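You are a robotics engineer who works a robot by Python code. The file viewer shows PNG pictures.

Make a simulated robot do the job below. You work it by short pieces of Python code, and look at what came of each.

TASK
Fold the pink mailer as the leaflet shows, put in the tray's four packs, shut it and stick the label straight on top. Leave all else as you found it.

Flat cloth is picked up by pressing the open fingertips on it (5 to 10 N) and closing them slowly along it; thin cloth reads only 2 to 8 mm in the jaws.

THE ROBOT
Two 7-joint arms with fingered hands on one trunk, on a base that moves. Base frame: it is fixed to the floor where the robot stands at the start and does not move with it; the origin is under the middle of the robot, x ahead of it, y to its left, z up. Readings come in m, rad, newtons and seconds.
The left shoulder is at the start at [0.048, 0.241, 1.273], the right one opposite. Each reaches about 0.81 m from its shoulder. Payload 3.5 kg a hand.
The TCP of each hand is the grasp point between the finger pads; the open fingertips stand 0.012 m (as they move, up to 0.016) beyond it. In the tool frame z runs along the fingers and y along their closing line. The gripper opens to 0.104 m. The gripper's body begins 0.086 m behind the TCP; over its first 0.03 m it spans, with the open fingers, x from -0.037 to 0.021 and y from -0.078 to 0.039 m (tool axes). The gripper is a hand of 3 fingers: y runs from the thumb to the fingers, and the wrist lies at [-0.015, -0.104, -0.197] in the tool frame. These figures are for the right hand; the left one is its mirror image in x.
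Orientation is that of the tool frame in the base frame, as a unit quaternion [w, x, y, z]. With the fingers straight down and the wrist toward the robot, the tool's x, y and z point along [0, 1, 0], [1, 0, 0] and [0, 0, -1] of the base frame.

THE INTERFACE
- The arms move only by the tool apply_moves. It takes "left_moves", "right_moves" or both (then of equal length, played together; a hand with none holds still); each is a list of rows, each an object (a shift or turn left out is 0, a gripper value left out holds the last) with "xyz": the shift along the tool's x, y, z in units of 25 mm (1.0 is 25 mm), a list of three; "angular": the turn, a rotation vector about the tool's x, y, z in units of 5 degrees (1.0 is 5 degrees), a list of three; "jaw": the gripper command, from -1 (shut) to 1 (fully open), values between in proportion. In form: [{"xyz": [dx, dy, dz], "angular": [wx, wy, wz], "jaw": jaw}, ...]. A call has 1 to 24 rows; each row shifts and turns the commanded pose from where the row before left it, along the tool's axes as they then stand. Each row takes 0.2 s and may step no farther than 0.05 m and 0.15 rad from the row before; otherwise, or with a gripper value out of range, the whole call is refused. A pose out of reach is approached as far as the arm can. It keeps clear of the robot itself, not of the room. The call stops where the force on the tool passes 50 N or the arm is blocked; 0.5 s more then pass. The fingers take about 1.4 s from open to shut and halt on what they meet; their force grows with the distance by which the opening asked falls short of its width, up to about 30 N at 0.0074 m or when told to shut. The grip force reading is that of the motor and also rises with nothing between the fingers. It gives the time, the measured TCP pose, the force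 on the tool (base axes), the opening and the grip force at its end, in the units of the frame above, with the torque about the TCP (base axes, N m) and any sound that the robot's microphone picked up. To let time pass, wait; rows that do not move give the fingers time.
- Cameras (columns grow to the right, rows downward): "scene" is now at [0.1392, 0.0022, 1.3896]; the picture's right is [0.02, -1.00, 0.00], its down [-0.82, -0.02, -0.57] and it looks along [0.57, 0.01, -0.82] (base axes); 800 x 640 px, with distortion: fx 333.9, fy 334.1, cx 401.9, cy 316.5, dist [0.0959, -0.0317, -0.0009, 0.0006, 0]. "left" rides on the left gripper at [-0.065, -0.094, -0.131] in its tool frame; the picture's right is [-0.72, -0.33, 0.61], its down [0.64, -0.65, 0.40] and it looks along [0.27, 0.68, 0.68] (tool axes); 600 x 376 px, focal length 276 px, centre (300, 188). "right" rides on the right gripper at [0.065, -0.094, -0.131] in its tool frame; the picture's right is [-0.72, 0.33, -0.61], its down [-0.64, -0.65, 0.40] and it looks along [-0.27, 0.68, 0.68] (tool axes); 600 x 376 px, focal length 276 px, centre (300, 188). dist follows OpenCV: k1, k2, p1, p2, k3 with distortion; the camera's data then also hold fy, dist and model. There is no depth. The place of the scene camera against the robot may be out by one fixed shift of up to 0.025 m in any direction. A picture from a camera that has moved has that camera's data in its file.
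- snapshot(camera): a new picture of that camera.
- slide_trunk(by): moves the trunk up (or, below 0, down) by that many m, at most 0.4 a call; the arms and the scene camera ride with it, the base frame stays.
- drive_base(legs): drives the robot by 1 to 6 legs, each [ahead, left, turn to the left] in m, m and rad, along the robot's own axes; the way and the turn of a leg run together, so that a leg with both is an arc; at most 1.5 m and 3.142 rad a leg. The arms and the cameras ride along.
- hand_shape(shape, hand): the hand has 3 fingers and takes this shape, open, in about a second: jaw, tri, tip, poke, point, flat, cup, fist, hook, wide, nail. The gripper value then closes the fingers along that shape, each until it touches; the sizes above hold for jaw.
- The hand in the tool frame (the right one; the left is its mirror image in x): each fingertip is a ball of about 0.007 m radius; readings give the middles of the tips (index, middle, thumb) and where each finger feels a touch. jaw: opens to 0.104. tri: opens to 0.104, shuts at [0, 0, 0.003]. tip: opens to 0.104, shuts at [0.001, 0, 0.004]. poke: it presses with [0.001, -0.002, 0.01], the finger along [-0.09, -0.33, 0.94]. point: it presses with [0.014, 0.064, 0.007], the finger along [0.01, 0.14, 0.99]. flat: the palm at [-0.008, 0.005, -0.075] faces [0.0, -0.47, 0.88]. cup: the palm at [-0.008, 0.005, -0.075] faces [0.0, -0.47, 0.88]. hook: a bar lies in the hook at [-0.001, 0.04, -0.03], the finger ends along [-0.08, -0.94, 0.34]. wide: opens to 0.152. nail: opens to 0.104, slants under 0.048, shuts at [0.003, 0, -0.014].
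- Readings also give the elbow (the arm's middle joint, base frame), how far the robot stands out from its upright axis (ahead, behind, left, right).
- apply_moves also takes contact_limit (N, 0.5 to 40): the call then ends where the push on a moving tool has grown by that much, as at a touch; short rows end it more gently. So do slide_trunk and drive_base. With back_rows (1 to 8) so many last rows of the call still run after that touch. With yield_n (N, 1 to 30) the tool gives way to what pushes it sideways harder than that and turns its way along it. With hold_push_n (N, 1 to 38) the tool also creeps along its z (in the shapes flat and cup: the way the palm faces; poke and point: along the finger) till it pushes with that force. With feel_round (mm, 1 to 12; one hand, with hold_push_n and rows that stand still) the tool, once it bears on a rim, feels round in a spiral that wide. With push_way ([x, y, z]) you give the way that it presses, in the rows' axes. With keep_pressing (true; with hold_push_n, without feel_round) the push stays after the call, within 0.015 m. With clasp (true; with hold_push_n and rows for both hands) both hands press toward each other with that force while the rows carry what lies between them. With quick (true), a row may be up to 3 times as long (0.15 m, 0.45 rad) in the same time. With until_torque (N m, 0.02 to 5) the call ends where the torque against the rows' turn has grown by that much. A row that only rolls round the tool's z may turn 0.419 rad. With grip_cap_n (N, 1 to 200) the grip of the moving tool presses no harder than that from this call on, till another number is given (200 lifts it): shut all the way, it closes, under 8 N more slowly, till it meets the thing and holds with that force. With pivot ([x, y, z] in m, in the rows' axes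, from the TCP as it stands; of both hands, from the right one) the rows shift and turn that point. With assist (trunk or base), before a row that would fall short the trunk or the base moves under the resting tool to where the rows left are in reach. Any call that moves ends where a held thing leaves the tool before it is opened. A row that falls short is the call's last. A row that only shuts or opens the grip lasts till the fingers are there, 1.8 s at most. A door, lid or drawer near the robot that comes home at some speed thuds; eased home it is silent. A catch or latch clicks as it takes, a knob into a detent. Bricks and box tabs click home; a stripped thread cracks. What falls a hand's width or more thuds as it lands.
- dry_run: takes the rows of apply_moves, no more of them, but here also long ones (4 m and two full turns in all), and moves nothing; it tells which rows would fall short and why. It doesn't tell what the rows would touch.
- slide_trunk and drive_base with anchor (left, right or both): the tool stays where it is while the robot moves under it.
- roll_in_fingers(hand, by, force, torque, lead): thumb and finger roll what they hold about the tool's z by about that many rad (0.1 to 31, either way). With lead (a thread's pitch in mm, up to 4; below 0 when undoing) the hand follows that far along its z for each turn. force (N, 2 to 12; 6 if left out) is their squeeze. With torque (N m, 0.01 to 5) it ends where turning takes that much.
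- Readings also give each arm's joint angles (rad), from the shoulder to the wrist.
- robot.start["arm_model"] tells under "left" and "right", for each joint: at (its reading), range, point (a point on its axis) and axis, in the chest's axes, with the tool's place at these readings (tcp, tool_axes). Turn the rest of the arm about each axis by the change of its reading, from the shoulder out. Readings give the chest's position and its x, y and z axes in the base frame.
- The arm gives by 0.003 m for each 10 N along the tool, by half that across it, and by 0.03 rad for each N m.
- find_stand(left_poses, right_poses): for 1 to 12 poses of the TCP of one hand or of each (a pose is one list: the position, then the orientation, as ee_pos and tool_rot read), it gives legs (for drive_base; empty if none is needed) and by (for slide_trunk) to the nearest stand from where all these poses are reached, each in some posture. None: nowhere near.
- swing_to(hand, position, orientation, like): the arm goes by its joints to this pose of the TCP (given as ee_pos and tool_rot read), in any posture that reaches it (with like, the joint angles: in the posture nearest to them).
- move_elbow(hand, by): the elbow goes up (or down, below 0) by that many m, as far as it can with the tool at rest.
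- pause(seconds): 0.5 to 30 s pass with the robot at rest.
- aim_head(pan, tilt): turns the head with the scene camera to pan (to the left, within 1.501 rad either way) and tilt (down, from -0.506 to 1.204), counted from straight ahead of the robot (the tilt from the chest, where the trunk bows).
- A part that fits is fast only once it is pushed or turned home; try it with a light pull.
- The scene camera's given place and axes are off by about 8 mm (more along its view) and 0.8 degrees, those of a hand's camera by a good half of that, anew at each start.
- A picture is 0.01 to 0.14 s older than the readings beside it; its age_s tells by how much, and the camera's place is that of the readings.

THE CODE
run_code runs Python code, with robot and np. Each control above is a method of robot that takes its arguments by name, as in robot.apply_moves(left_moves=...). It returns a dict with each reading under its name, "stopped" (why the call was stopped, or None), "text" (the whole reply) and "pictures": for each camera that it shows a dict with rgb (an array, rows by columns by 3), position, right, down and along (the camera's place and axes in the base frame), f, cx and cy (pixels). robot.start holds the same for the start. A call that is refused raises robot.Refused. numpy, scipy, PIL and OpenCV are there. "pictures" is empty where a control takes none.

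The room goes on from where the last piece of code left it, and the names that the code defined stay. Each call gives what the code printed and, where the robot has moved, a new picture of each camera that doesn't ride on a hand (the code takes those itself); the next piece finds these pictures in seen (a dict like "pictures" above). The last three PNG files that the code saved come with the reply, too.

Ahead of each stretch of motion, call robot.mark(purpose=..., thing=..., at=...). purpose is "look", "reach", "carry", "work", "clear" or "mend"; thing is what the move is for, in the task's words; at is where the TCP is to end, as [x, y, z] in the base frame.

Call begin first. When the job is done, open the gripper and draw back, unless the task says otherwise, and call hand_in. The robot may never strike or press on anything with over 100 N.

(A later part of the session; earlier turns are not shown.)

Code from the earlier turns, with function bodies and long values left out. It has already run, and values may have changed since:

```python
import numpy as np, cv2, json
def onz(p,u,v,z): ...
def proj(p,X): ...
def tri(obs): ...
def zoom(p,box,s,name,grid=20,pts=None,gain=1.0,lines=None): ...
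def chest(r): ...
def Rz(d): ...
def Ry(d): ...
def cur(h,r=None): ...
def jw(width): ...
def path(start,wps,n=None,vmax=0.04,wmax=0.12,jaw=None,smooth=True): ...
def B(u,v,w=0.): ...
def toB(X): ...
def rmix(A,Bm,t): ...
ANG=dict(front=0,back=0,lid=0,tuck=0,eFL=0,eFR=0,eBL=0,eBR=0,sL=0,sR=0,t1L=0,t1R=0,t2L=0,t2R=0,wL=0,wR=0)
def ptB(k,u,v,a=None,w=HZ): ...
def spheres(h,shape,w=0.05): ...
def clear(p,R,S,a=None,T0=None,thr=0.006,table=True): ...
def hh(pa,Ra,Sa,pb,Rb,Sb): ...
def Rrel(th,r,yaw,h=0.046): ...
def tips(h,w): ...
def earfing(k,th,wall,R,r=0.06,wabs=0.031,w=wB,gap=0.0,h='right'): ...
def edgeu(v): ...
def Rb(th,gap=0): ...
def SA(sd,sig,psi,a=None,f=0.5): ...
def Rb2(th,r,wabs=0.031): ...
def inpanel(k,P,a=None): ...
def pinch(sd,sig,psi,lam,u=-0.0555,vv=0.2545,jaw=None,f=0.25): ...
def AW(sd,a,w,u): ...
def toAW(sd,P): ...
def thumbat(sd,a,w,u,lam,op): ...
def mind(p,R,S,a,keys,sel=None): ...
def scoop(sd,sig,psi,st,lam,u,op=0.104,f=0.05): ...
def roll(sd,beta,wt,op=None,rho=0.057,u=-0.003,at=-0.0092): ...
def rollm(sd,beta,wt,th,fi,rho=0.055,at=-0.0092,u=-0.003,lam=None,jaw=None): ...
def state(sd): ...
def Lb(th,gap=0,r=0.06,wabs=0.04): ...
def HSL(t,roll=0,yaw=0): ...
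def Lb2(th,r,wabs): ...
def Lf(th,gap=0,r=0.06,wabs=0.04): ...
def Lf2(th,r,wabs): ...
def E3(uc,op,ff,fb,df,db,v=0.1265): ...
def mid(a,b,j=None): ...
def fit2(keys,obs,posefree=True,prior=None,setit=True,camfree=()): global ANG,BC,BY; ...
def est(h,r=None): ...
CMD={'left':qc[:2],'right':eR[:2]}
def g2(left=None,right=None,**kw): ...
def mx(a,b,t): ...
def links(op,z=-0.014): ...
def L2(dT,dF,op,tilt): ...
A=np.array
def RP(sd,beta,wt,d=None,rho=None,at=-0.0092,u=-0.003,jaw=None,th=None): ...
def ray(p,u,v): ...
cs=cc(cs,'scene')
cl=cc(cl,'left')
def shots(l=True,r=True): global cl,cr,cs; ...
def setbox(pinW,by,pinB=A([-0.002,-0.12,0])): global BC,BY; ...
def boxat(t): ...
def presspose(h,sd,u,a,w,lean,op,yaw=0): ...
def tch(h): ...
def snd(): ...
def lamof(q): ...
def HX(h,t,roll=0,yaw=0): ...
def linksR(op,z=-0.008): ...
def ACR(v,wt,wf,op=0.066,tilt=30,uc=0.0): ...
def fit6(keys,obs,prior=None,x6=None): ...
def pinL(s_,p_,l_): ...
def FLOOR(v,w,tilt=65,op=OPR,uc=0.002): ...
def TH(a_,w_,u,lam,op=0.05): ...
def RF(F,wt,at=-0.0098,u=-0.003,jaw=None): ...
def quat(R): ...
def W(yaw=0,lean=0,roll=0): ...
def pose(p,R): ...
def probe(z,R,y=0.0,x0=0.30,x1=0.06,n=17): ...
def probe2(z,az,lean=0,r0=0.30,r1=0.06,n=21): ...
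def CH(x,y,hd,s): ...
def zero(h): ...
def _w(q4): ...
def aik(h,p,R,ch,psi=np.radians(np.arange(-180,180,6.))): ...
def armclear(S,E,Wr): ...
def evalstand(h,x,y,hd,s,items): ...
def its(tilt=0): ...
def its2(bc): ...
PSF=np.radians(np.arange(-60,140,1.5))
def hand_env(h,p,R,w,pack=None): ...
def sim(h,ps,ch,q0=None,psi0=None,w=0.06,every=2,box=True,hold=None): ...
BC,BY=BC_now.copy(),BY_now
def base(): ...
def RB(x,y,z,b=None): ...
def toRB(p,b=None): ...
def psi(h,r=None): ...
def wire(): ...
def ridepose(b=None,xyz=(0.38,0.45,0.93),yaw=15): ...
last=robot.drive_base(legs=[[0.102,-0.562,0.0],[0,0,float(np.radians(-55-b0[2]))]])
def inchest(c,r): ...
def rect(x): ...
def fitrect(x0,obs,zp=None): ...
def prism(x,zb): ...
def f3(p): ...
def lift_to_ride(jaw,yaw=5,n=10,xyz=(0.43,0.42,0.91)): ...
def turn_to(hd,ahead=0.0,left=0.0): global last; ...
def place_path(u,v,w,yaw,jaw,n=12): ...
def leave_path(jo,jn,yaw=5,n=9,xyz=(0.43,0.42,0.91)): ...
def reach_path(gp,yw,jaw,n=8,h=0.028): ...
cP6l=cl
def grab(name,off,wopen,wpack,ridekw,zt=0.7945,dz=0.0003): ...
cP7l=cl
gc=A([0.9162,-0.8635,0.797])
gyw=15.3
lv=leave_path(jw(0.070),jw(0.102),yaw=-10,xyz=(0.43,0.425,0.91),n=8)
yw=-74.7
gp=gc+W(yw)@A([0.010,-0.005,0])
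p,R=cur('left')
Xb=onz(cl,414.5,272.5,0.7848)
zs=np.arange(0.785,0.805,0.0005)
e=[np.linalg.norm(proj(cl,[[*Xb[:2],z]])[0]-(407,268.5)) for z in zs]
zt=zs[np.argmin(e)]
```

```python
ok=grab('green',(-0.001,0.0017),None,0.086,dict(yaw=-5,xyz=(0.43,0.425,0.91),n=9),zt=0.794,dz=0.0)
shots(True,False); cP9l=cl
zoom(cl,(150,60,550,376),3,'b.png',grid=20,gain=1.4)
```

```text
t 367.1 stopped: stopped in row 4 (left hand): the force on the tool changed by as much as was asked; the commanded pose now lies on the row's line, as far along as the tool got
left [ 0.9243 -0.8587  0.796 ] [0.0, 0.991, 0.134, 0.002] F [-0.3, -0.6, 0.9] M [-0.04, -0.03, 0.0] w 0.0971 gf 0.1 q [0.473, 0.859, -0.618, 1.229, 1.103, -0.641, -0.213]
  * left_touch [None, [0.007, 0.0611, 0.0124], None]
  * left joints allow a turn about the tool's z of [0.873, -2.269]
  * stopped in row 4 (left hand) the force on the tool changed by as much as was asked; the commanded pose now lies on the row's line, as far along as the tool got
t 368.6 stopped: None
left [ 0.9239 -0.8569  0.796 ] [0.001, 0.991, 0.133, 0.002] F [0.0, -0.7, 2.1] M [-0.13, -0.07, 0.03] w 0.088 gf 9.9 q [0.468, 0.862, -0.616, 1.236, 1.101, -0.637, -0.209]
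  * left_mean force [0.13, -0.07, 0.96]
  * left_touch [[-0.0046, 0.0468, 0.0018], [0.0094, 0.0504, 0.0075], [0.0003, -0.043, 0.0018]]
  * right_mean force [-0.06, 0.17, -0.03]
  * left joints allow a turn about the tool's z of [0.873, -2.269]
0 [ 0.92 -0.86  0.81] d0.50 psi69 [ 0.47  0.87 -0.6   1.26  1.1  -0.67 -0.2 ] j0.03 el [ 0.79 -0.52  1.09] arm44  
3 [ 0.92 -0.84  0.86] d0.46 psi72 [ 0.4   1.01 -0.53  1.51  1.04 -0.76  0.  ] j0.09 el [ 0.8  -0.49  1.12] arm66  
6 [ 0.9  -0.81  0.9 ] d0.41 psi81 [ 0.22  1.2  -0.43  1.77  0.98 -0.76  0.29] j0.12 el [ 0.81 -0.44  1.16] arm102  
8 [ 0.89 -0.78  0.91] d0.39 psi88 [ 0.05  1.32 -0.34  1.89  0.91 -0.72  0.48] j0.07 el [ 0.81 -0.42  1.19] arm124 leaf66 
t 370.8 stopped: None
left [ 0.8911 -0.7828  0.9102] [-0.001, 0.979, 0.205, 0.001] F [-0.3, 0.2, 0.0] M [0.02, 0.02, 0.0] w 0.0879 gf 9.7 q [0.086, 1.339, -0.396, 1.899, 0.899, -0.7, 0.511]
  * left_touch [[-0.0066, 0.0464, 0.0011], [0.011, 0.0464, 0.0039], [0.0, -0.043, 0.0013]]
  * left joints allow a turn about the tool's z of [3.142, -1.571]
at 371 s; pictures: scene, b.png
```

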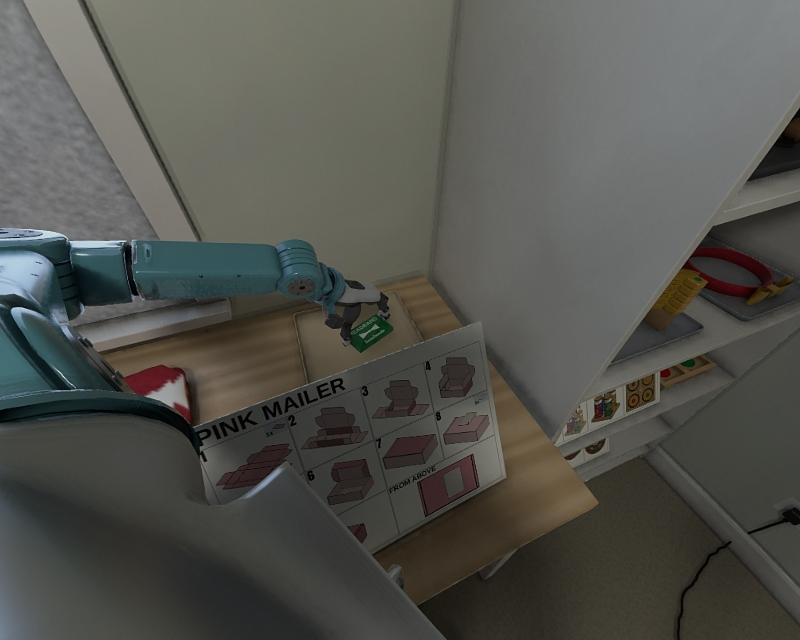

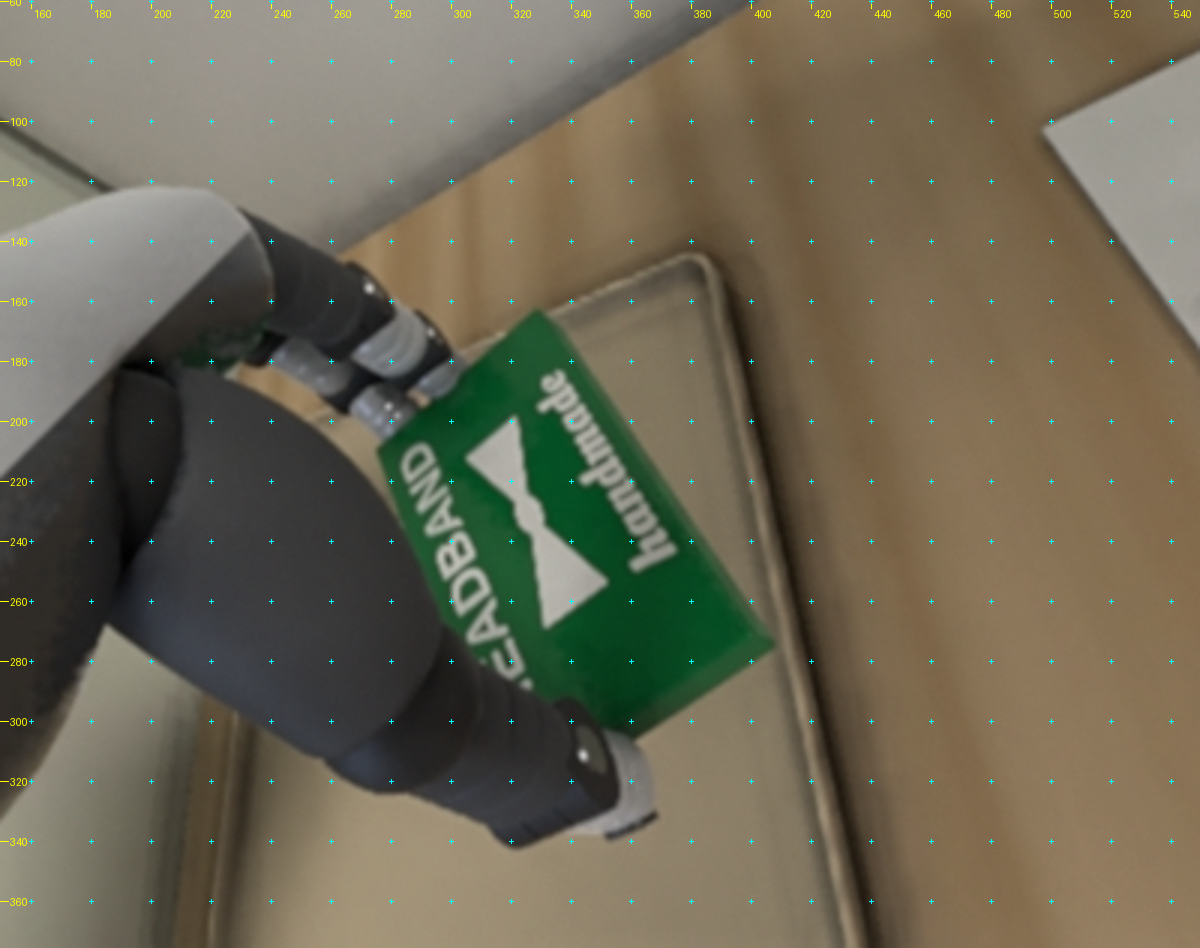

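```python
turn_to(0.0)
p,R=CMD['left']; Rg=W(BY); u,v=-0.002,-0.059
ps=path([p,R],[[B(u,v-0.025,0.115),Rg],[B(u,v,0.092),Rg],[B(u,v,0.0155),Rg]],n=10,jaw=jw(0.07))
sim('left',[x[:2]+[None] for x in ps],chest(last),q0=last['left_joint angles'],every=2,w=0.10)
if not last['stopped'] and last['left_gripper_width']>0.08: g2(left=ps)
shots(True,False); zoom(cl,(0,0,600,376),2.2,'b.png',grid=50,gain=1.3)
```

```text
t 373.8 stopped None [ 0.311 -0.61   1.261] [0.7354, -0.1821, 0.9081] 0.0879 None
0 [ 0.74 -0.17  0.91] d0.39 psi90 [ 0.09  1.33 -0.4   1.87  0.9  -0.7   0.52] j0.03 el [ 0.38 -0.08  1.19] arm322  
2 [ 0.75 -0.13  0.9 ] d0.41 psi87 [ 0.11  1.29 -0.36  1.76  0.87 -0.74  0.57] j0.06 el [ 0.38 -0.08  1.18] arm343  
4 [ 0.76 -0.1   0.89] d0.44 psi84 [ 0.17  1.24 -0.37  1.64  0.85 -0.76  0.61] j0.06 el [ 0.39 -0.09  1.17] arm356  lid:i0+[21] wR:i3+[28]
6 [ 0.76 -0.07  0.86] d0.47 psi85 [ 0.18  1.19 -0.43  1.49  0.89 -0.64  0.51] j0.07 el [ 0.39 -0.1   1.15] arm356  front:t0+[9] back:i0+[20] lid:i1+[20]
8 [ 0.76 -0.07  0.81] d0.49 psi83 [ 0.22  1.08 -0.48  1.34  0.85 -0.57  0.43] j0.08 el [ 0.4  -0.11  1.12] arm356  floor:i0+[15] front:t0+[11] back:i0+[18] lid:i6+[26]
9 [ 0.76 -0.07  0.8 ] d0.50 psi83 [ 0.23  1.05 -0.51  1.3   0.85 -0.54  0.41] j0.04 el [ 0.4  -0.12  1.12] arm355  floor:i0+[3] front:t0+[11] back:i0+[18]
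t 376.1 stopped: None
left [ 0.7547 -0.0734  0.7978] [0.0, 0.615, 0.789, 0.0] F [-0.3, 0.3, -0.6] M [-0.02, -0.02, 0.01] w 0.0879 gf 10.1 q [0.209, 1.037, -0.459, 1.304, 0.855, -0.555, 0.387]
  * left_touch [[-0.0061, 0.0451, 0.0012], [0.0115, 0.0461, 0.0037], [-0.0003, -0.0432, 0.0024]]
  * left joints allow a turn about the tool's z of [0.0, -2.094]
at 376 s; pictures: scene, b.png
```

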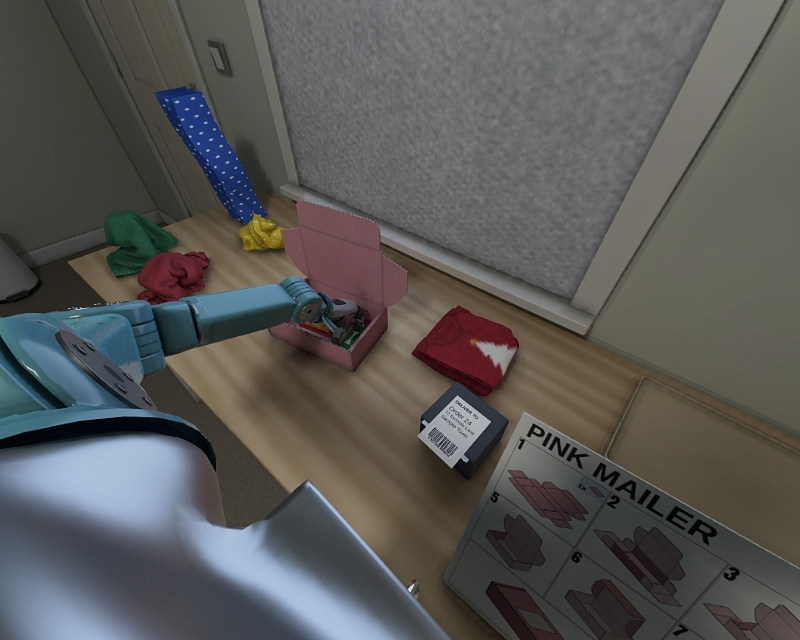

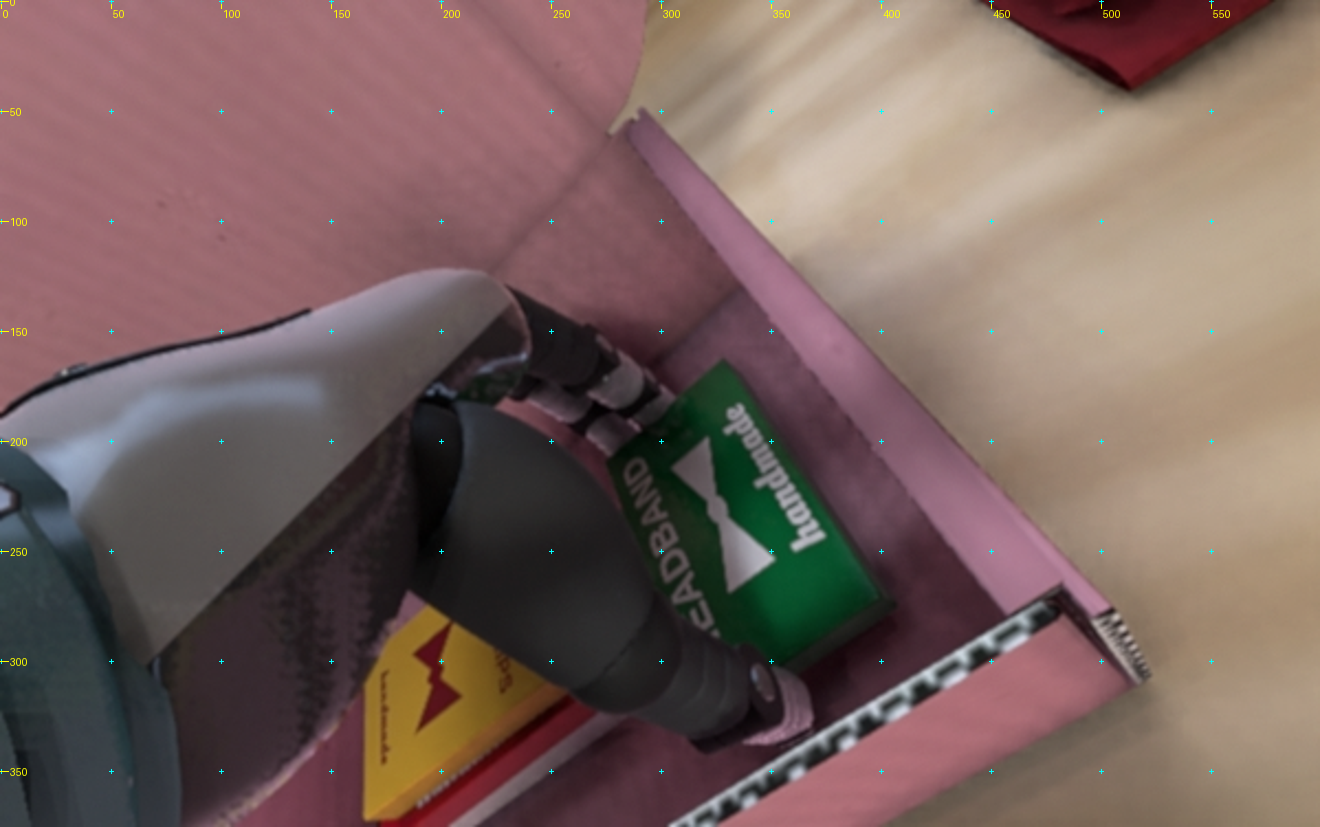

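```python
p,R=CMD['left']; p=p+[0,0,-0.002]; q=toB(p)
end=[RB(0.41,0.40,0.97),rmix(R,HX('left',50,0),0.45),None]
lv=[[p,R,jw(0.07)]]+[[p,R,jw(0.102)]]*3+path([p,R],[[B(q[0]+0.002,q[1],0.10),R],[B(q[0]-0.02,q[1]-0.03,0.14),rmix(R,end[1],0.3)],end],n=9,jaw=jw(0.102))
for x in lv[-3:]: x[2]=jw(0.06)
sim('left',lv,chest(last),q0=last['left_joint angles'],every=2)
```

```text
0 [ 0.76 -0.07  0.79] d0.50 psi81 [ 0.22  1.03 -0.48  1.29  0.85 -0.55  0.39] j0.02 el [ 0.4  -0.12  1.11] arm354  floor:i0+[1] front:t3+[24] back:i6+[27]
2 [ 0.76 -0.07  0.79] d0.50 psi81 [ 0.22  1.03 -0.48  1.29  0.85 -0.55  0.39] j0.00 el [ 0.4  -0.12  1.11] arm354  floor:i0+[1] front:t0+[10] back:m0+[17]
4 [ 0.76 -0.07  0.81] d0.49 psi83 [ 0.22  1.08 -0.48  1.35  0.86 -0.57  0.43] j0.05 el [ 0.4  -0.11  1.12] arm356  floor:i0+[17] front:t0+[10] back:i0+[17] lid:i6+[25]
6 [ 0.76 -0.07  0.87] d0.46 psi85 [ 0.17  1.22 -0.4   1.52  0.91 -0.68  0.51] j0.08 el [ 0.39 -0.09  1.16] arm356  front:t0+[15] back:m0+[21] lid:m0+[17]
8 [ 0.74 -0.11  0.92] d0.42 psi96 [ 0.02  1.43 -0.33  1.74  1.   -0.62  0.72] j0.12 el [ 0.38 -0.07  1.22] arm356  
10 [ 0.73 -0.16  0.95] d0.37 psi111 [-0.07  1.66 -0.4   1.95  0.92 -0.44  1.12] j0.22 el [ 0.38 -0.07  1.28] arm355  
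12 [ 0.71 -0.2   0.97] d0.34 psi115 [ 0.05  1.75 -0.55  2.09  0.78 -0.37  1.39] j0.10 el [ 0.38 -0.07  1.31] arm341
at 376 s; pictures: none, as the robot has not moved
```

```python
lv=[[p,R,jw(0.07)]]+[[p,R,jw(0.102)]]*3+path([p,R],[[B(q[0]+0.002,q[1],0.10),R],[B(q[0]-0.045,q[1]-0.01,0.135),R]],n=6,jaw=jw(0.102))
for x in lv[-1:]: x[2]=jw(0.06)
sim('left',lv,chest(last),q0=last['left_joint angles'],every=3)
robot.mark(purpose='clear',thing='green pack',at=f3(lv[-1][0]))
g2(left=lv)
shots(True,False); zoom(cl,(0,0,600,376),2.2,'b.png',grid=50,gain=1.3)
b0=base(); tgt=(0.235,-0.085,10.)
loc=toRB(cur('left')[0]); Rl=Rz(-b0[2])@cur('left')[1]; Sx=spheres('left','jaw',0.06)
for t in np.linspace(0,1,6):
    b=tuple(A(b0)+(A(tgt)-A(b0))*t); pp=RB(*loc,b=b); print(pp.round(2),clear(pp,Rz(b[2])@Rl,Sx,thr=0.05,table=False))
```

```text
0 [ 0.76 -0.07  0.79] d0.50 psi81 [ 0.22  1.03 -0.48  1.29  0.85 -0.55  0.39] j0.02 el [ 0.4  -0.12  1.11] arm354  floor:i0+[1] front:t3+[24] back:i6+[27]
3 [ 0.76 -0.07  0.79] d0.50 psi81 [ 0.22  1.03 -0.48  1.29  0.85 -0.55  0.39] j0.00 el [ 0.4  -0.12  1.11] arm354  floor:i0+[1] front:t0+[10] back:m0+[17]
6 [ 0.76 -0.07  0.87] d0.46 psi85 [ 0.18  1.21 -0.41  1.51  0.9  -0.66  0.51] j0.08 el [ 0.39 -0.09  1.16] arm356  front:t0+[12] back:i0+[19] lid:i0+[17]
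9 [ 0.71 -0.09  0.92] d0.40 psi110 [ 0.04  1.58 -0.52  1.83  0.79 -0.53  0.99] j0.17 el [ 0.38 -0.07  1.26] arm356  
t 379.6 stopped: None
left [ 0.7136 -0.0946  0.9189] [0.001, 0.614, 0.789, 0.001] F [-0.1, 0.5, -0.2] M [-0.02, -0.02, 0.02] w 0.0737 gf 0.3 q [-0.248, 1.611, -0.257, 1.834, 0.77, -0.517, 1.044]
  * left joints allow a turn about the tool's z of [0.175, -2.793]
[ 0.71 -0.09  0.92] 
[0.68 0.02 0.92] 
[0.65 0.14 0.92] 
[0.62 0.26 0.92] 
[0.59 0.37 0.92] 
[0.55 0.49 0.92]
at 380 s; pictures: scene, b.png
```

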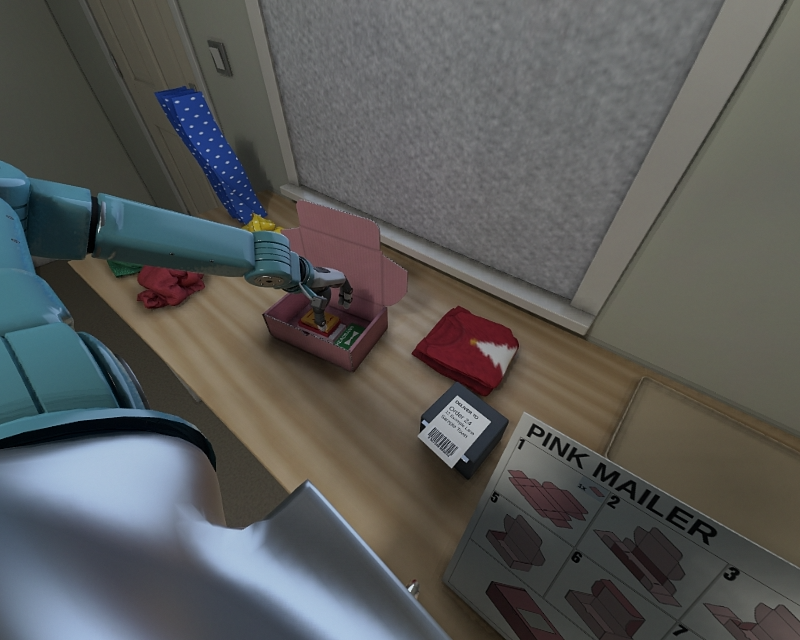

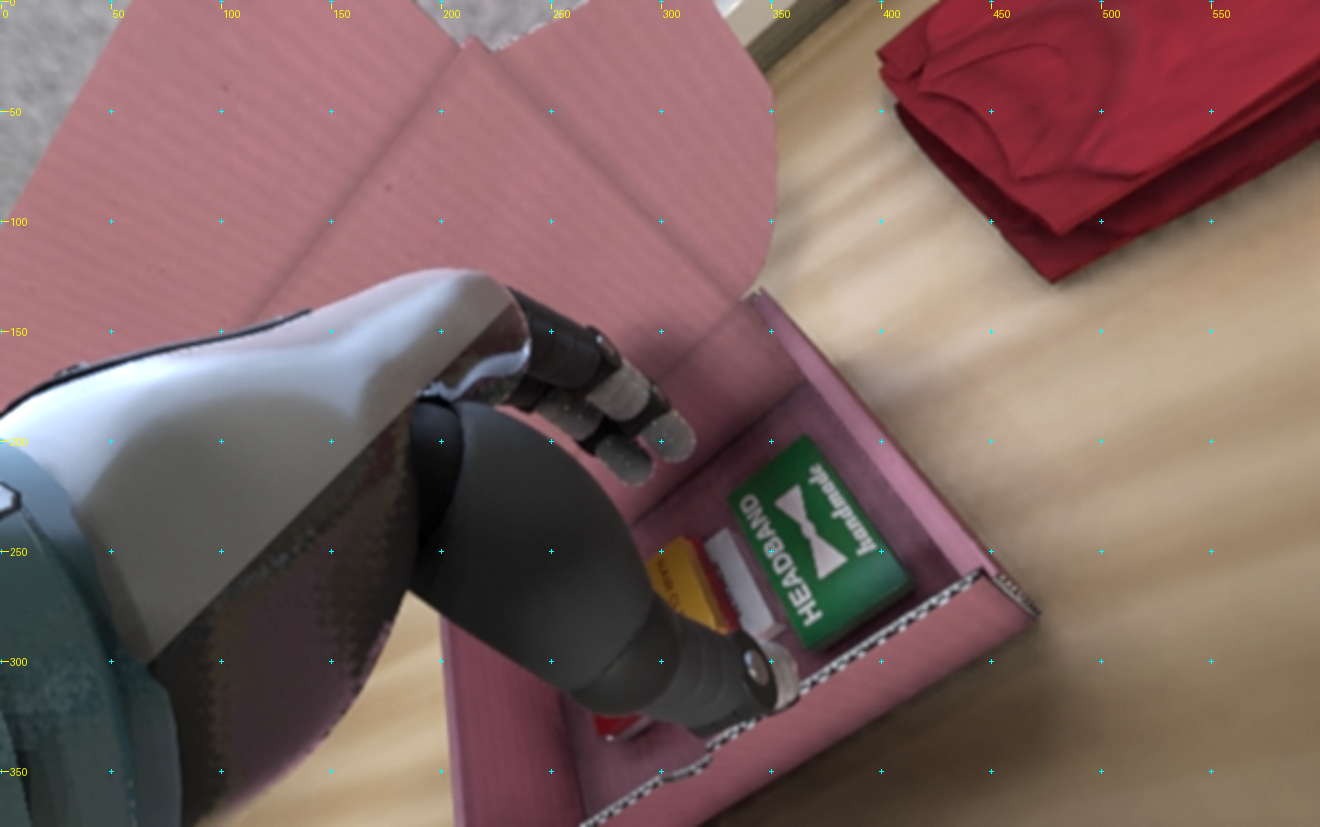

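```python
cE1,cE1l=cs,cl
MIR=np.diag([1,-1,1.]); MX=np.diag([-1,1,1.])
def toW(h,pb,Rb,jaw=None):
    if h=='left': pb=MIR@pb; Rb=MIR@Rb@MX
    return [B(*pb),Rz(BY)@Rb,jaw]
def ang(phi=None,tuck=0,wing=0):
    a=dict(ANG); a.update(tuck=tuck,wL=wing,wR=wing)
    if phi is not None: a['lid']=phi+90-a['back']
    return a
def HB(t,gam=0,r=0):
    """right hand in box axes: tilt t down, yaw gam (fingers turn outward), r forward roll about v"""
    t=np.radians(t); z=A([0,np.cos(t),-np.sin(t)]); y=A([1.,0,0])
    return Ry(-r)@Rz(-gam)@np.c_[np.cross(y,z),y,z]
def IDX(wd): return A([0.006,0.007+wd/2,0.004])
def THB(wd): return A([0,-0.008-wd/2,0.003])
def lidpt(a,n,v,an): return ptB('lid',0.1505+a,v,an,n)
def tuckpose(th,r,s=0.042,v=-0.088,t=32,out=0.0,phi=None):
    an=ang(phi,th,0); R=HB(t,0,r); P=ptB('tuck',0.304+s,v,an,0.0015)
    return P-R@A([0,0,0.0035+out]),R,an
def wingpose(be,gam,t=35,a=0.110,b=0.032,out=0.0,phi=None,th=58):
    an=ang(phi,th,be); R=HB(t,gam); P=ptB('wR',0.1505+a,-(0.111+b),an,0.0015)
    return P-R@A([0,0,0.0035+out]),R,an
def idxpose(phi,be,R,wd,a=0.115,b=0.030,th=58):
    an=ang(phi,th,be); P=ptB('wR',0.1505+a,-(0.111+b),an,-0.0062)
    return P-R@IDX(wd),R,an
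def twopt(Pi,Pt,t):
    d=Pi-Pt; L=np.linalg.norm(d); wd=np.sqrt(L**2-0.006**2)-0.015
    e=IDX(wd)-THB(wd); e/=np.linalg.norm(e); d/=L
    z0=A([0,np.cos(np.radians(t)),-np.sin(np.radians(t))])
    def fr(a,b): b=b-(b@a)*a; b/=np.linalg.norm(b); return np.c_[a,b,np.cross(a,b)]
    R=fr(d,z0)@fr(e,A([0,0,1.])).T
    return Pi-R@IDX(wd),R,wd
def show(seq,thr=0.006):
    for nm,p,R,wd,an in seq:
        Sr=spheres('right','jaw',wd); Sl=spheres('left','jaw',wd); r=toW('right',p,R); l=toW('left',p,R)
        print('%-9s'%nm,p.round(3),'w%.3f'%wd,clear(r[0],r[1],Sr,an,thr=thr,table=False),'|',hh(l[0],l[1],Sl,r[0],r[1],Sr))
SEQ=[]
p,R,an=tuckpose(0,25,out=0.05); SEQ.append(('T pre',p,R,0.04,an))
for th in(0,30,60,90,118):
    p,R,an=tuckpose(th,25+50*th/118); SEQ.append(('T%d'%th,p,R,0.003,an))
p,R,an=wingpose(0,20,out=0.06); SEQ.append(('W pre',p,R,0.04,an))
for be in(0,30,60,80,100):
    p,R,an=wingpose(be,20+38*be/100); SEQ.append(('W%d'%be,p,R,0.003,an))
for wd,gam in((0.02,55),(0.045,40),(0.07,25),(0.085,15)):
    p,R,an=idxpose(0,100,HB(35,gam),wd); SEQ.append(('O%d'%gam,p,R,wd,an))
def Lpose(phi,be=100,wd=0.085,a=0.115,b=0.030):
    k=np.clip(phi/55,0,1); return idxpose(phi,be,HB(35+15*k,15,-30*k),wd,a,b)
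for phi in(10,20,30,40,50,55):
    p,R,an=Lpose(phi); SEQ.append(('L%d'%phi,p,R,0.085,an))
def Kpose(phi,th,be=98,s=0.032,v=-0.088,t=55,a=0.115,b=0.030,gap=0.0):
    an=ang(phi,th,be); Pi=ptB('wR',0.1505+a,-(0.111+b),an,-0.0062); Pt=ptB('tuck',0.304+s,v,an,-0.007-gap)
    p,R,wd=twopt(Pi,Pt,t); return p,R,wd,an
for phi,th in((55,58),(56,75),(57,92),(58,108),(64,108),(70,106)):
    p,R,wd,an=Kpose(phi,th); SEQ.append(('K%d/%d'%(phi,th),p,R,wd,an))
show(SEQ)
```

```text
T pre     [ 0.075 -0.133  0.295] w0.040  | i0-i0 242
T0        [ 0.086 -0.091  0.271] w0.003 tuck:i0_[-2] | i0-i0 157
T30       [ 0.065 -0.091  0.266] w0.003 tuck:i0_[-0] | i0-i0 157
T60       [ 0.049 -0.091  0.251] w0.003 tuck:m0_[-1] | i0-i0 157
T90       [ 0.042 -0.091  0.23 ] w0.003 tuck:m0_[-4] | i0-i0 157
T118      [ 0.046 -0.091  0.209] w0.003 tuck:m0+[-6] | i0-i0 157
W pre     [ 0.067 -0.192  0.22 ] w0.040  | t0-t0 346
W0        [ 0.084 -0.146  0.186] w0.003 wR:m0_[-2] | t0-t0 266
W30       [ 0.067 -0.141  0.186] w0.003 wR:i0_[1] | t0-t0 255
W60       [ 0.055 -0.13   0.187] w0.003 wR:i0_[-1] | cam-cam 190
W80       [ 0.051 -0.119  0.187] w0.003 wR:i0_[-2] | cam-cam 136
W100      [ 0.05  -0.107  0.187] w0.003 wR:i0_[-4] | cam-cam 81
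O55       [ 0.035 -0.104  0.186] w0.020 wR:i0_[0] | cam-cam 86
O40       [ 0.023 -0.1    0.186] w0.045 wR:i0_[0] | t0-t0 143
O25       [ 0.009 -0.102  0.186] w0.070 wR:i0_[0] | t0-t0 150
O15       [ 0.001 -0.108  0.186] w0.085 wR:i0_[0] | t0-t0 170
L10       [-0.019 -0.108  0.184] w0.085 wR:i0_[0] | t0-t0 171
L20       [-0.036 -0.108  0.179] w0.085 wR:i0_[0] | t0-t0 171
L30       [-0.051 -0.108  0.17 ] w0.085 wR:i0_[0] | t0-t0 171
L40       [-0.063 -0.108  0.159] w0.085 wR:i0_[0] | t0-t0 172
L50       [-0.072 -0.108  0.146] w0.085 wR:i0_[0] | t0-t0 172
L55       [-0.074 -0.108  0.139] w0.085 wR:i0_[0] | t0-t0 172
K55/58    [-0.056 -0.106  0.137] w0.054 tuck:t0_[0] wR:i0_[0] | t0-t0 162
K56/75    [-0.055 -0.106  0.13 ] w0.046 tuck:t0_[0] wR:i0_[0] | t0-t0 162
K57/92    [-0.054 -0.106  0.124] w0.038 tuck:t0_[0] wR:i0_[0] | cam-cam 147
K58/108   [-0.051 -0.105  0.119] w0.031 tuck:t0_[0] wR:i0_[0] | cam-cam 118
K64/108   [-0.055 -0.105  0.105] w0.031 tuck:t0_[0] wR:i0_[0] | cam-cam 103
K70/106   [-0.058 -0.105  0.091] w0.032 tuck:t0_[0] eFR:m0_[2] wR:i0_[0] sR:m0_[-4] t1R:m0_[-4] t2R:m0+[3] | cam-cam 93
at 380 s; pictures: none, as the robot has not moved
```

```python
def dense(seq,h,vmax=0.03,wmax=0.1):
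    wp=[toW(h,p,R) for nm,p,R,wd,an in seq]; out=[wp[0]]
    for a,b in zip(wp[:-1],wp[1:]): out+=path(a[:2],[b],vmax=vmax,wmax=wmax,smooth=False)
    return out
def simq(h,ps,ch,q0,every=6):
    q=A(q0); mn=1; mj=0
    for i,x in enumerate(ps):
        Q,E,Wr,S,d=aik(h,x[0],x[1],ch,PSF)
        if Q is None or not len(Q): print(i,'NO d=%.3f'%d); continue
        k=np.linalg.norm(Q[:,:7]-q,axis=1).argmin(); j=np.abs(Q[k,:7]-q).max(); q=Q[k,:7]; ac=armclear(S,E[k:k+1],Wr)[0]
        o=hand_env(h,x[0],x[1],0.05)[0]
        if i%every==0 or j>0.3 or i==len(ps)-1: print(i,toB(x[0]).round(2),'d%.2f psi%.0f'%(d,np.degrees(Q[k,7])),q.round(2),'j%.2f'%j,'el',E[k].round(2),'arm%.0f'%(ac*1000),' '.join('%s%.0f'%(a,b*1000) for a,b in o.items() if b<0.07))
        mn=min(mn,ac,*o.values())
    print('min clearance',round(mn,3)); return q
tgt=(0.235,-0.085,10.); b0=base(); chT=CH(*tgt,0.0)
def moved(h):
    p,R=cur(h); return [RB(*toRB(p),b=tgt),Rz(tgt[2]-b0[2])@R,None]
preR=toW('right',*SEQ[0][1:3]); preL=toW('left',*SEQ[0][1:3])
sR=moved('right'); sL=moved('left')
apR=path(sR[:2],[[RB(0.08,-0.36,0.80,tgt),rmix(sR[1],preR[1],0.1)],[RB(0.22,-0.33,0.90,tgt),rmix(sR[1],preR[1],0.3)],[RB(0.42,-0.22,1.03,tgt),rmix(sR[1],preR[1],0.75)],preR],n=23)
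apL=path(sL[:2],[[RB(0.48,0.33,0.98,tgt),rmix(sL[1],preL[1],0.55)],preL],n=23)
print('R'); simq('right',apR+dense(SEQ,'right'),chT,last['right_joint angles'])
print('L'); simq('left',apL+dense(SEQ,'left'),chT,last['left_joint angles'])
```

```text
R
0 [-0.46 -0.26 -0.14] d0.46 psi129 [-0.84  0.41 -0.09  1.53 -0.28  0.08  0.55] j0.09 el [ 0.14 -0.46  1.08] arm242 
2 [-0.46 -0.28 -0.07] d0.40 psi135 [-1.06  0.57 -0.01  1.82  0.1   0.02  0.33] j0.36 el [ 0.14 -0.51  1.14] arm252 
3 [-0.46 -0.29 -0.03] d0.38 psi110 [-1.1   0.26  0.33  1.94  1.48 -0.41 -1.22] j1.55 el [ 0.09 -0.44  1.14] arm263 
6 [-0.41 -0.3   0.05] d0.31 psi84 [-1.07  0.17  0.6   2.21  1.37 -0.79 -0.93] j0.16 el [ 0.08 -0.42  1.13] arm258 
12 [-0.23 -0.25  0.17] d0.28 psi49 [-0.59  0.48  0.53  2.33  1.31 -1.03 -0.19] j0.11 el [ 0.21 -0.49  1.05] arm162 
18 [-0.05 -0.17  0.27] d0.37 psi27 [ 0.17  0.47  0.1   1.97  1.31 -1.02  0.09] j0.12 el [ 0.4  -0.44  1.01] arm104 
24 [ 0.08 -0.11  0.28] d0.47 psi15 [ 0.57  0.25 -0.07  1.46  1.36 -0.92 -0.1 ] j0.05 el [ 0.5  -0.36  1.03] arm138 
30 [ 0.05 -0.09  0.26] d0.47 psi3 [ 0.4   0.08  0.07  1.44  1.65 -0.9  -0.79] j0.15 el [ 0.45 -0.32  1.  ] arm166 
36 [ 0.04 -0.09  0.22] d0.54 psi-11 [ 0.49 -0.03  0.27  0.99  1.98 -1.27 -1.63] j0.13 el [ 0.47 -0.29  1.01] arm178 disp51
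42 [ 0.05 -0.13  0.21] d0.49 psi-3 [ 0.35  0.03  0.2   1.34  1.76 -0.91 -1.04] j0.16 el [ 0.43 -0.31  0.99] arm156 
48 [ 0.06 -0.17  0.22] d0.45 psi6 [ 0.36  0.15  0.13  1.6   1.04 -0.89  0.1 ] j0.16 el [ 0.44 -0.34  1.  ] arm130 
54 [ 0.08 -0.14  0.19] d0.44 psi0 [ 0.4   0.04  0.08  1.61  0.59 -0.99  0.55] j0.14 el [ 0.45 -0.31  1.  ] arm179 
60 [ 0.05 -0.11  0.19] d0.39 psi-22 [ 0.18 -0.35  0.02  1.86 -0.29 -0.84  1.08] j0.15 el [ 0.36 -0.2   0.99] arm296 
66 [ 0.02 -0.1   0.19] d0.38 psi6 [ 0.16  0.07 -0.15  1.94  0.21 -0.92  1.05] j0.14 el [ 0.38 -0.32  0.98] arm232 
72 [-0.02 -0.11  0.18] d0.38 psi25 [ 0.25  0.37 -0.2   1.91  0.74 -1.05  0.85] j0.08 el [ 0.42 -0.4   1.  ] arm164 
78 [-0.06 -0.11  0.16] d0.37 psi25 [ 0.32  0.36 -0.24  1.95  0.68 -1.46  0.98] j0.06 el [ 0.44 -0.4   1.  ] arm169 
84 [-0.06 -0.11  0.14] d0.41 psi21 [ 0.45  0.26 -0.26  1.77  0.61 -1.71  1.19] j0.07 el [ 0.47 -0.36  1.01] arm176 
90 [-0.05 -0.11  0.12] d0.39 psi20 [ 0.37  0.22 -0.35  1.88  0.28 -1.67  1.36] j0.07 el [ 0.44 -0.35  1.  ] arm198 
93 [-0.06 -0.11  0.09] d0.38 psi22 [ 0.25  0.26 -0.46  1.93  0.08 -1.46  1.41] j0.12 el [ 0.41 -0.37  0.99] arm207 
min clearance 0.043
L
0 [-0.06  0.52  0.14] d0.40 psi111 [-0.31  1.61 -0.18  1.85  0.78 -0.5   1.05] j0.07 el [0.22 0.46 1.27] arm770 
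6 [-0.03  0.41  0.18] d0.38 psi93 [-0.09  1.4  -0.21  1.92  1.01 -0.44  0.81] j0.06 el [0.21 0.46 1.21] arm770 
12 [0.01 0.31 0.22] d0.38 psi74 [ 0.2   1.12 -0.35  1.93  1.13 -0.44  0.66] j0.05 el [0.24 0.43 1.14] arm770 
18 [0.05 0.2  0.27] d0.40 psi56 [ 0.44  0.81 -0.46  1.85  1.09 -0.46  0.63] j0.06 el [0.3  0.39 1.08] arm770 
24 [0.08 0.11 0.28] d0.43 psi45 [ 0.57  0.57 -0.55  1.7   1.06 -0.4   0.57] j0.07 el [0.36 0.33 1.05] arm723 
30 [0.05 0.09 0.26] d0.44 psi61 [ 0.61  0.66 -0.92  1.64  1.07  0.22  0.38] j0.13 el [0.35 0.35 1.06] arm695 
36 [0.04 0.09 0.22] d0.51 psi70 [ 0.68  0.55 -1.17  1.24  0.72  0.86  0.43] j0.10 el [0.38 0.32 1.06] arm699 
42 [0.05 0.13 0.21] d0.45 psi63 [ 0.5   0.66 -0.93  1.56  1.09  0.43  0.3 ] j0.12 el [0.33 0.35 1.05] arm708 
48 [0.06 0.17 0.22] d0.40 psi15 [ 0.21  0.22 -0.08  1.83  0.68 -0.67  0.58] j0.14 el [0.3  0.23 0.98] arm729 
54 [0.08 0.14 0.19] d0.41 psi3 [ 0.28  0.03 -0.08  1.78  0.29 -0.91  0.92] j0.18 el [0.33 0.18 0.98] arm680 
60 [0.05 0.11 0.19] d0.40 psi-20 [ 0.12 -0.34 -0.21  1.85 -0.69 -0.9   1.53] j0.17 el [0.3  0.06 0.99] arm552 
66 [0.02 0.1  0.19] d0.37 psi3 [ 0.11  0.01 -0.33  1.99 -0.19 -0.94  1.39] j0.14 el [0.28 0.16 0.97] arm603 
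72 [-0.02  0.11  0.18] d0.35 psi27 [ 0.21  0.36 -0.39  2.05  0.38 -1.02  1.25] j0.09 el [0.29 0.27 0.99] arm664 
78 [-0.06  0.11  0.16] d0.35 psi27 [ 0.3   0.34 -0.43  2.07  0.46 -1.45  1.32] j0.06 el [0.31 0.26 1.  ] arm651 
84 [-0.06  0.11  0.14] d0.39 psi22 [ 0.41  0.24 -0.41  1.88  0.51 -1.69  1.49] j0.06 el [0.35 0.24 1.  ] arm639 
90 [-0.05  0.11  0.12] d0.38 psi21 [ 0.38  0.18 -0.53  1.92  0.16 -1.71  1.66] j0.07 el [0.34 0.22 0.99] arm589 
93 [-0.06  0.11  0.09] d0.38 psi24 [ 0.31  0.22 -0.68  1.92 -0.07 -1.57  1.74] j0.09 el [0.32 0.22 0.99] arm563 
min clearance 0.401
at 380 s; pictures: none, as the robot has not moved
```

```python
tgt=(0.222,-0.085,10.); b0=base()
d=Rz(-b0[2])@A([tgt[0]-b0[0],tgt[1]-b0[1],0]); th=np.radians(tgt[2]-b0[2])
v=Rz(-np.degrees(th)/2)@d/(np.sin(th/2)/(th/2)); print(d,v)
robot.mark(purpose='reach',thing="mailer's tuck flap",at=f3(preL[0]))
last=robot.drive_base(legs=[[float(v[0]),float(v[1]),float(th)]]); print(last['stopped'],base())
last=robot.aim_head(pan=-0.03,tilt=0.86)
for h in CMD: CMD[h]=list(cur(h))
shots(True,False)
zoom(cs,(260,150,560,420),4,'a.png',lines=wire(),gain=1.3)
```

```text
[-0.0788  0.527   0.    ] [-0.0379  0.532   0.    ]
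None (0.2277, -0.0995, np.float64(9.396507840145501))
at 385 s; pictures: scene, a.png
```

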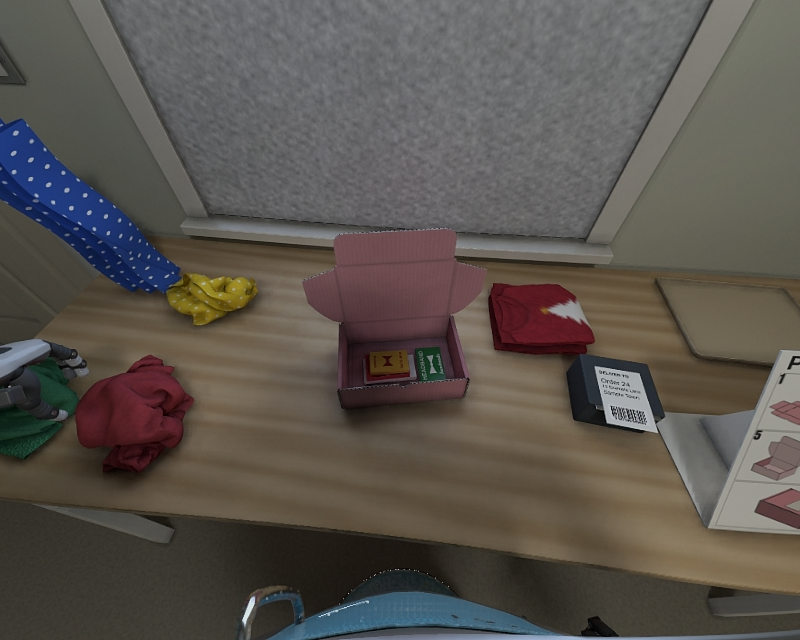

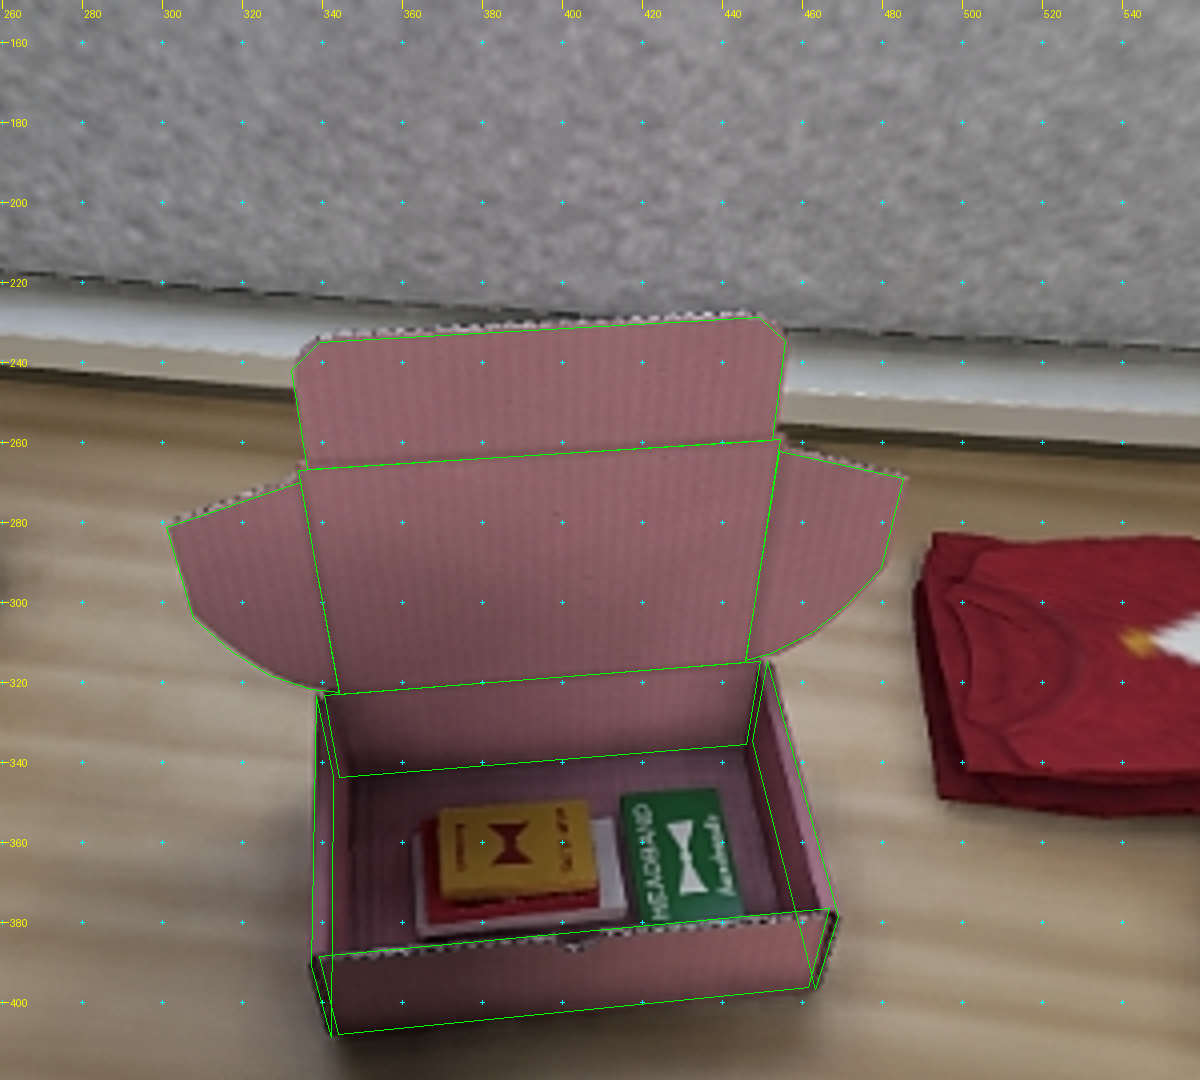

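```python
cF1=cs
sR=CMD['right']; sL=CMD['left']
preR=toW('right',*tuckpose(0,25,out=0.055)[:2]); preL=toW('left',*tuckpose(0,25,out=0.055)[:2])
apR=path(sR[:2],[[RB(0.10,-0.35,0.79),rmix(sR[1],preR[1],0.15)],[RB(0.21,-0.32,0.885),rmix(sR[1],preR[1],0.4)],[RB(0.42,-0.21,1.02),rmix(sR[1],preR[1],0.8)],preR],n=23,jaw=jw(0.04))
apL=path(sL[:2],[[RB(0.47,0.34,0.98),rmix(sL[1],preL[1],0.5)],preL],n=23,jaw=jw(0.04))
simq('right',apR,chest(last),last['right_joint angles'],every=2)
for x in apR[:12]: print(x[0].round(3),clear(x[0],x[1],spheres('right','jaw',0.04),thr=0.06))
for x in apR[-5:]: print(x[0].round(3),clear(x[0],x[1],spheres('right','jaw',0.04),thr=0.03))
for x in apL[-5:]: print(x[0].round(3),clear(x[0],x[1],spheres('left','jaw',0.04),thr=0.03))
g2(left=apL,right=apR,dry=True)
```

```text
0 [-0.47 -0.27 -0.14] d0.46 psi131 [-0.84  0.42 -0.1   1.53 -0.16  0.09  0.44] j0.09 el [ 0.13 -0.48  1.08] arm251 
2 [-0.46 -0.29 -0.07] d0.40 psi134 [-1.03  0.6  -0.03  1.81  0.03  0.03  0.45] j0.13 el [ 0.13 -0.53  1.14] arm251 
3 [-0.46 -0.3  -0.04] d0.38 psi114 [-1.1   0.4   0.24  1.92 -1.57  0.31  1.95] j1.60 el [ 0.09 -0.49  1.14] arm258 
4 [-0.45 -0.31 -0.  ] d0.36 psi99 [-1.1   0.25  0.44  2.02 -1.65  0.57  2.  ] j0.26 el [ 0.07 -0.45  1.14] arm266 
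6 [-0.4  -0.3   0.05] d0.33 psi87 [-1.06  0.31  0.52  2.15 -1.65  0.7   2.24] j0.12 el [ 0.09 -0.47  1.13] arm245 
8 [-0.35 -0.29  0.1 ] d0.31 psi78 [-0.99  0.44  0.55  2.22 -1.61  0.76  2.47] j0.11 el [ 0.12 -0.5   1.12] arm215 
10 [-0.29 -0.27  0.14] d0.30 psi69 [-0.84  0.56  0.5   2.26 -1.63  0.77  2.71] j0.12 el [ 0.16 -0.53  1.1 ] arm181 
12 [-0.23 -0.25  0.17] d0.30 psi60 [-0.63  0.65  0.4   2.25 -1.66  0.78  2.92] j0.12 el [ 0.22 -0.54  1.08] arm148 
13 [-0.2  -0.23  0.19] d0.31 psi33 [-0.34  0.36  0.46  2.23 -1.79  1.15  2.95] j0.37 el [ 0.24 -0.46  1.01] arm133 
14 [-0.17 -0.22  0.21] d0.32 psi14 [-0.13  0.16  0.51  2.2  -1.89  1.4   2.95] j0.24 el [ 0.29 -0.39  0.98] arm119 
16 [-0.11 -0.2   0.24] d0.34 psi-11 [ 0.19 -0.07  0.57  2.09 -2.05  1.62  2.94] j0.13 el [ 0.37 -0.31  0.98] arm97 
18 [-0.04 -0.17  0.26] d0.38 psi-16 [ 0.37 -0.11  0.5   1.9  -2.13  1.56  2.94] j0.10 el [ 0.42 -0.29  0.99] arm96 
20 [ 0.02 -0.15  0.28] d0.44 psi-20 [ 0.55 -0.12  0.45  1.66 -2.17  1.44  2.92] j0.13 el [ 0.47 -0.28  1.02] arm127 
22 [ 0.07 -0.14  0.3 ] d0.48 psi-21 [ 0.69 -0.12  0.43  1.43 -2.16  1.34  2.87] j0.08 el [ 0.5  -0.27  1.04] arm154 
min clearance 0.084
[ 0.352 -0.396  0.638] TABLE:m6[54]
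[ 0.36  -0.404  0.673] TABLE:m6[47]
[ 0.367 -0.411  0.709] TABLE:m6[40]
[ 0.374 -0.419  0.744] TABLE:m6[33]
[ 0.381 -0.426  0.779] TABLE:m3[36]
[ 0.401 -0.42   0.806] TABLE:m0[31]
[ 0.427 -0.408  0.83 ] TABLE:m0[40]
[ 0.453 -0.396  0.853] 
[ 0.478 -0.385  0.877] 
[ 0.504 -0.368  0.897] 
[ 0.529 -0.349  0.915] 
[ 0.555 -0.329  0.933] 
[ 0.744 -0.196  1.042] 
[ 0.774 -0.177  1.052] 
[ 0.804 -0.159  1.062] 
[ 0.834 -0.14   1.072] 
[ 0.849 -0.131  1.077] 
[0.74  0.186 1.05 ] 
[0.752 0.172 1.058] 
[0.764 0.157 1.066] 
[0.775 0.143 1.073] 
[0.781 0.136 1.077] 
every row is in reach
left fingertips at the last pose, as now bent (base frame): [[0.814, 0.136, 1.096], [0.817, 0.147, 1.083], [0.749, 0.124, 1.06]]
right fingertips at the last pose, as now bent (base frame): [[0.869, -0.118, 1.088], [0.878, -0.125, 1.075], [0.828, -0.133, 1.063]]
at 385 s; pictures: scene
```

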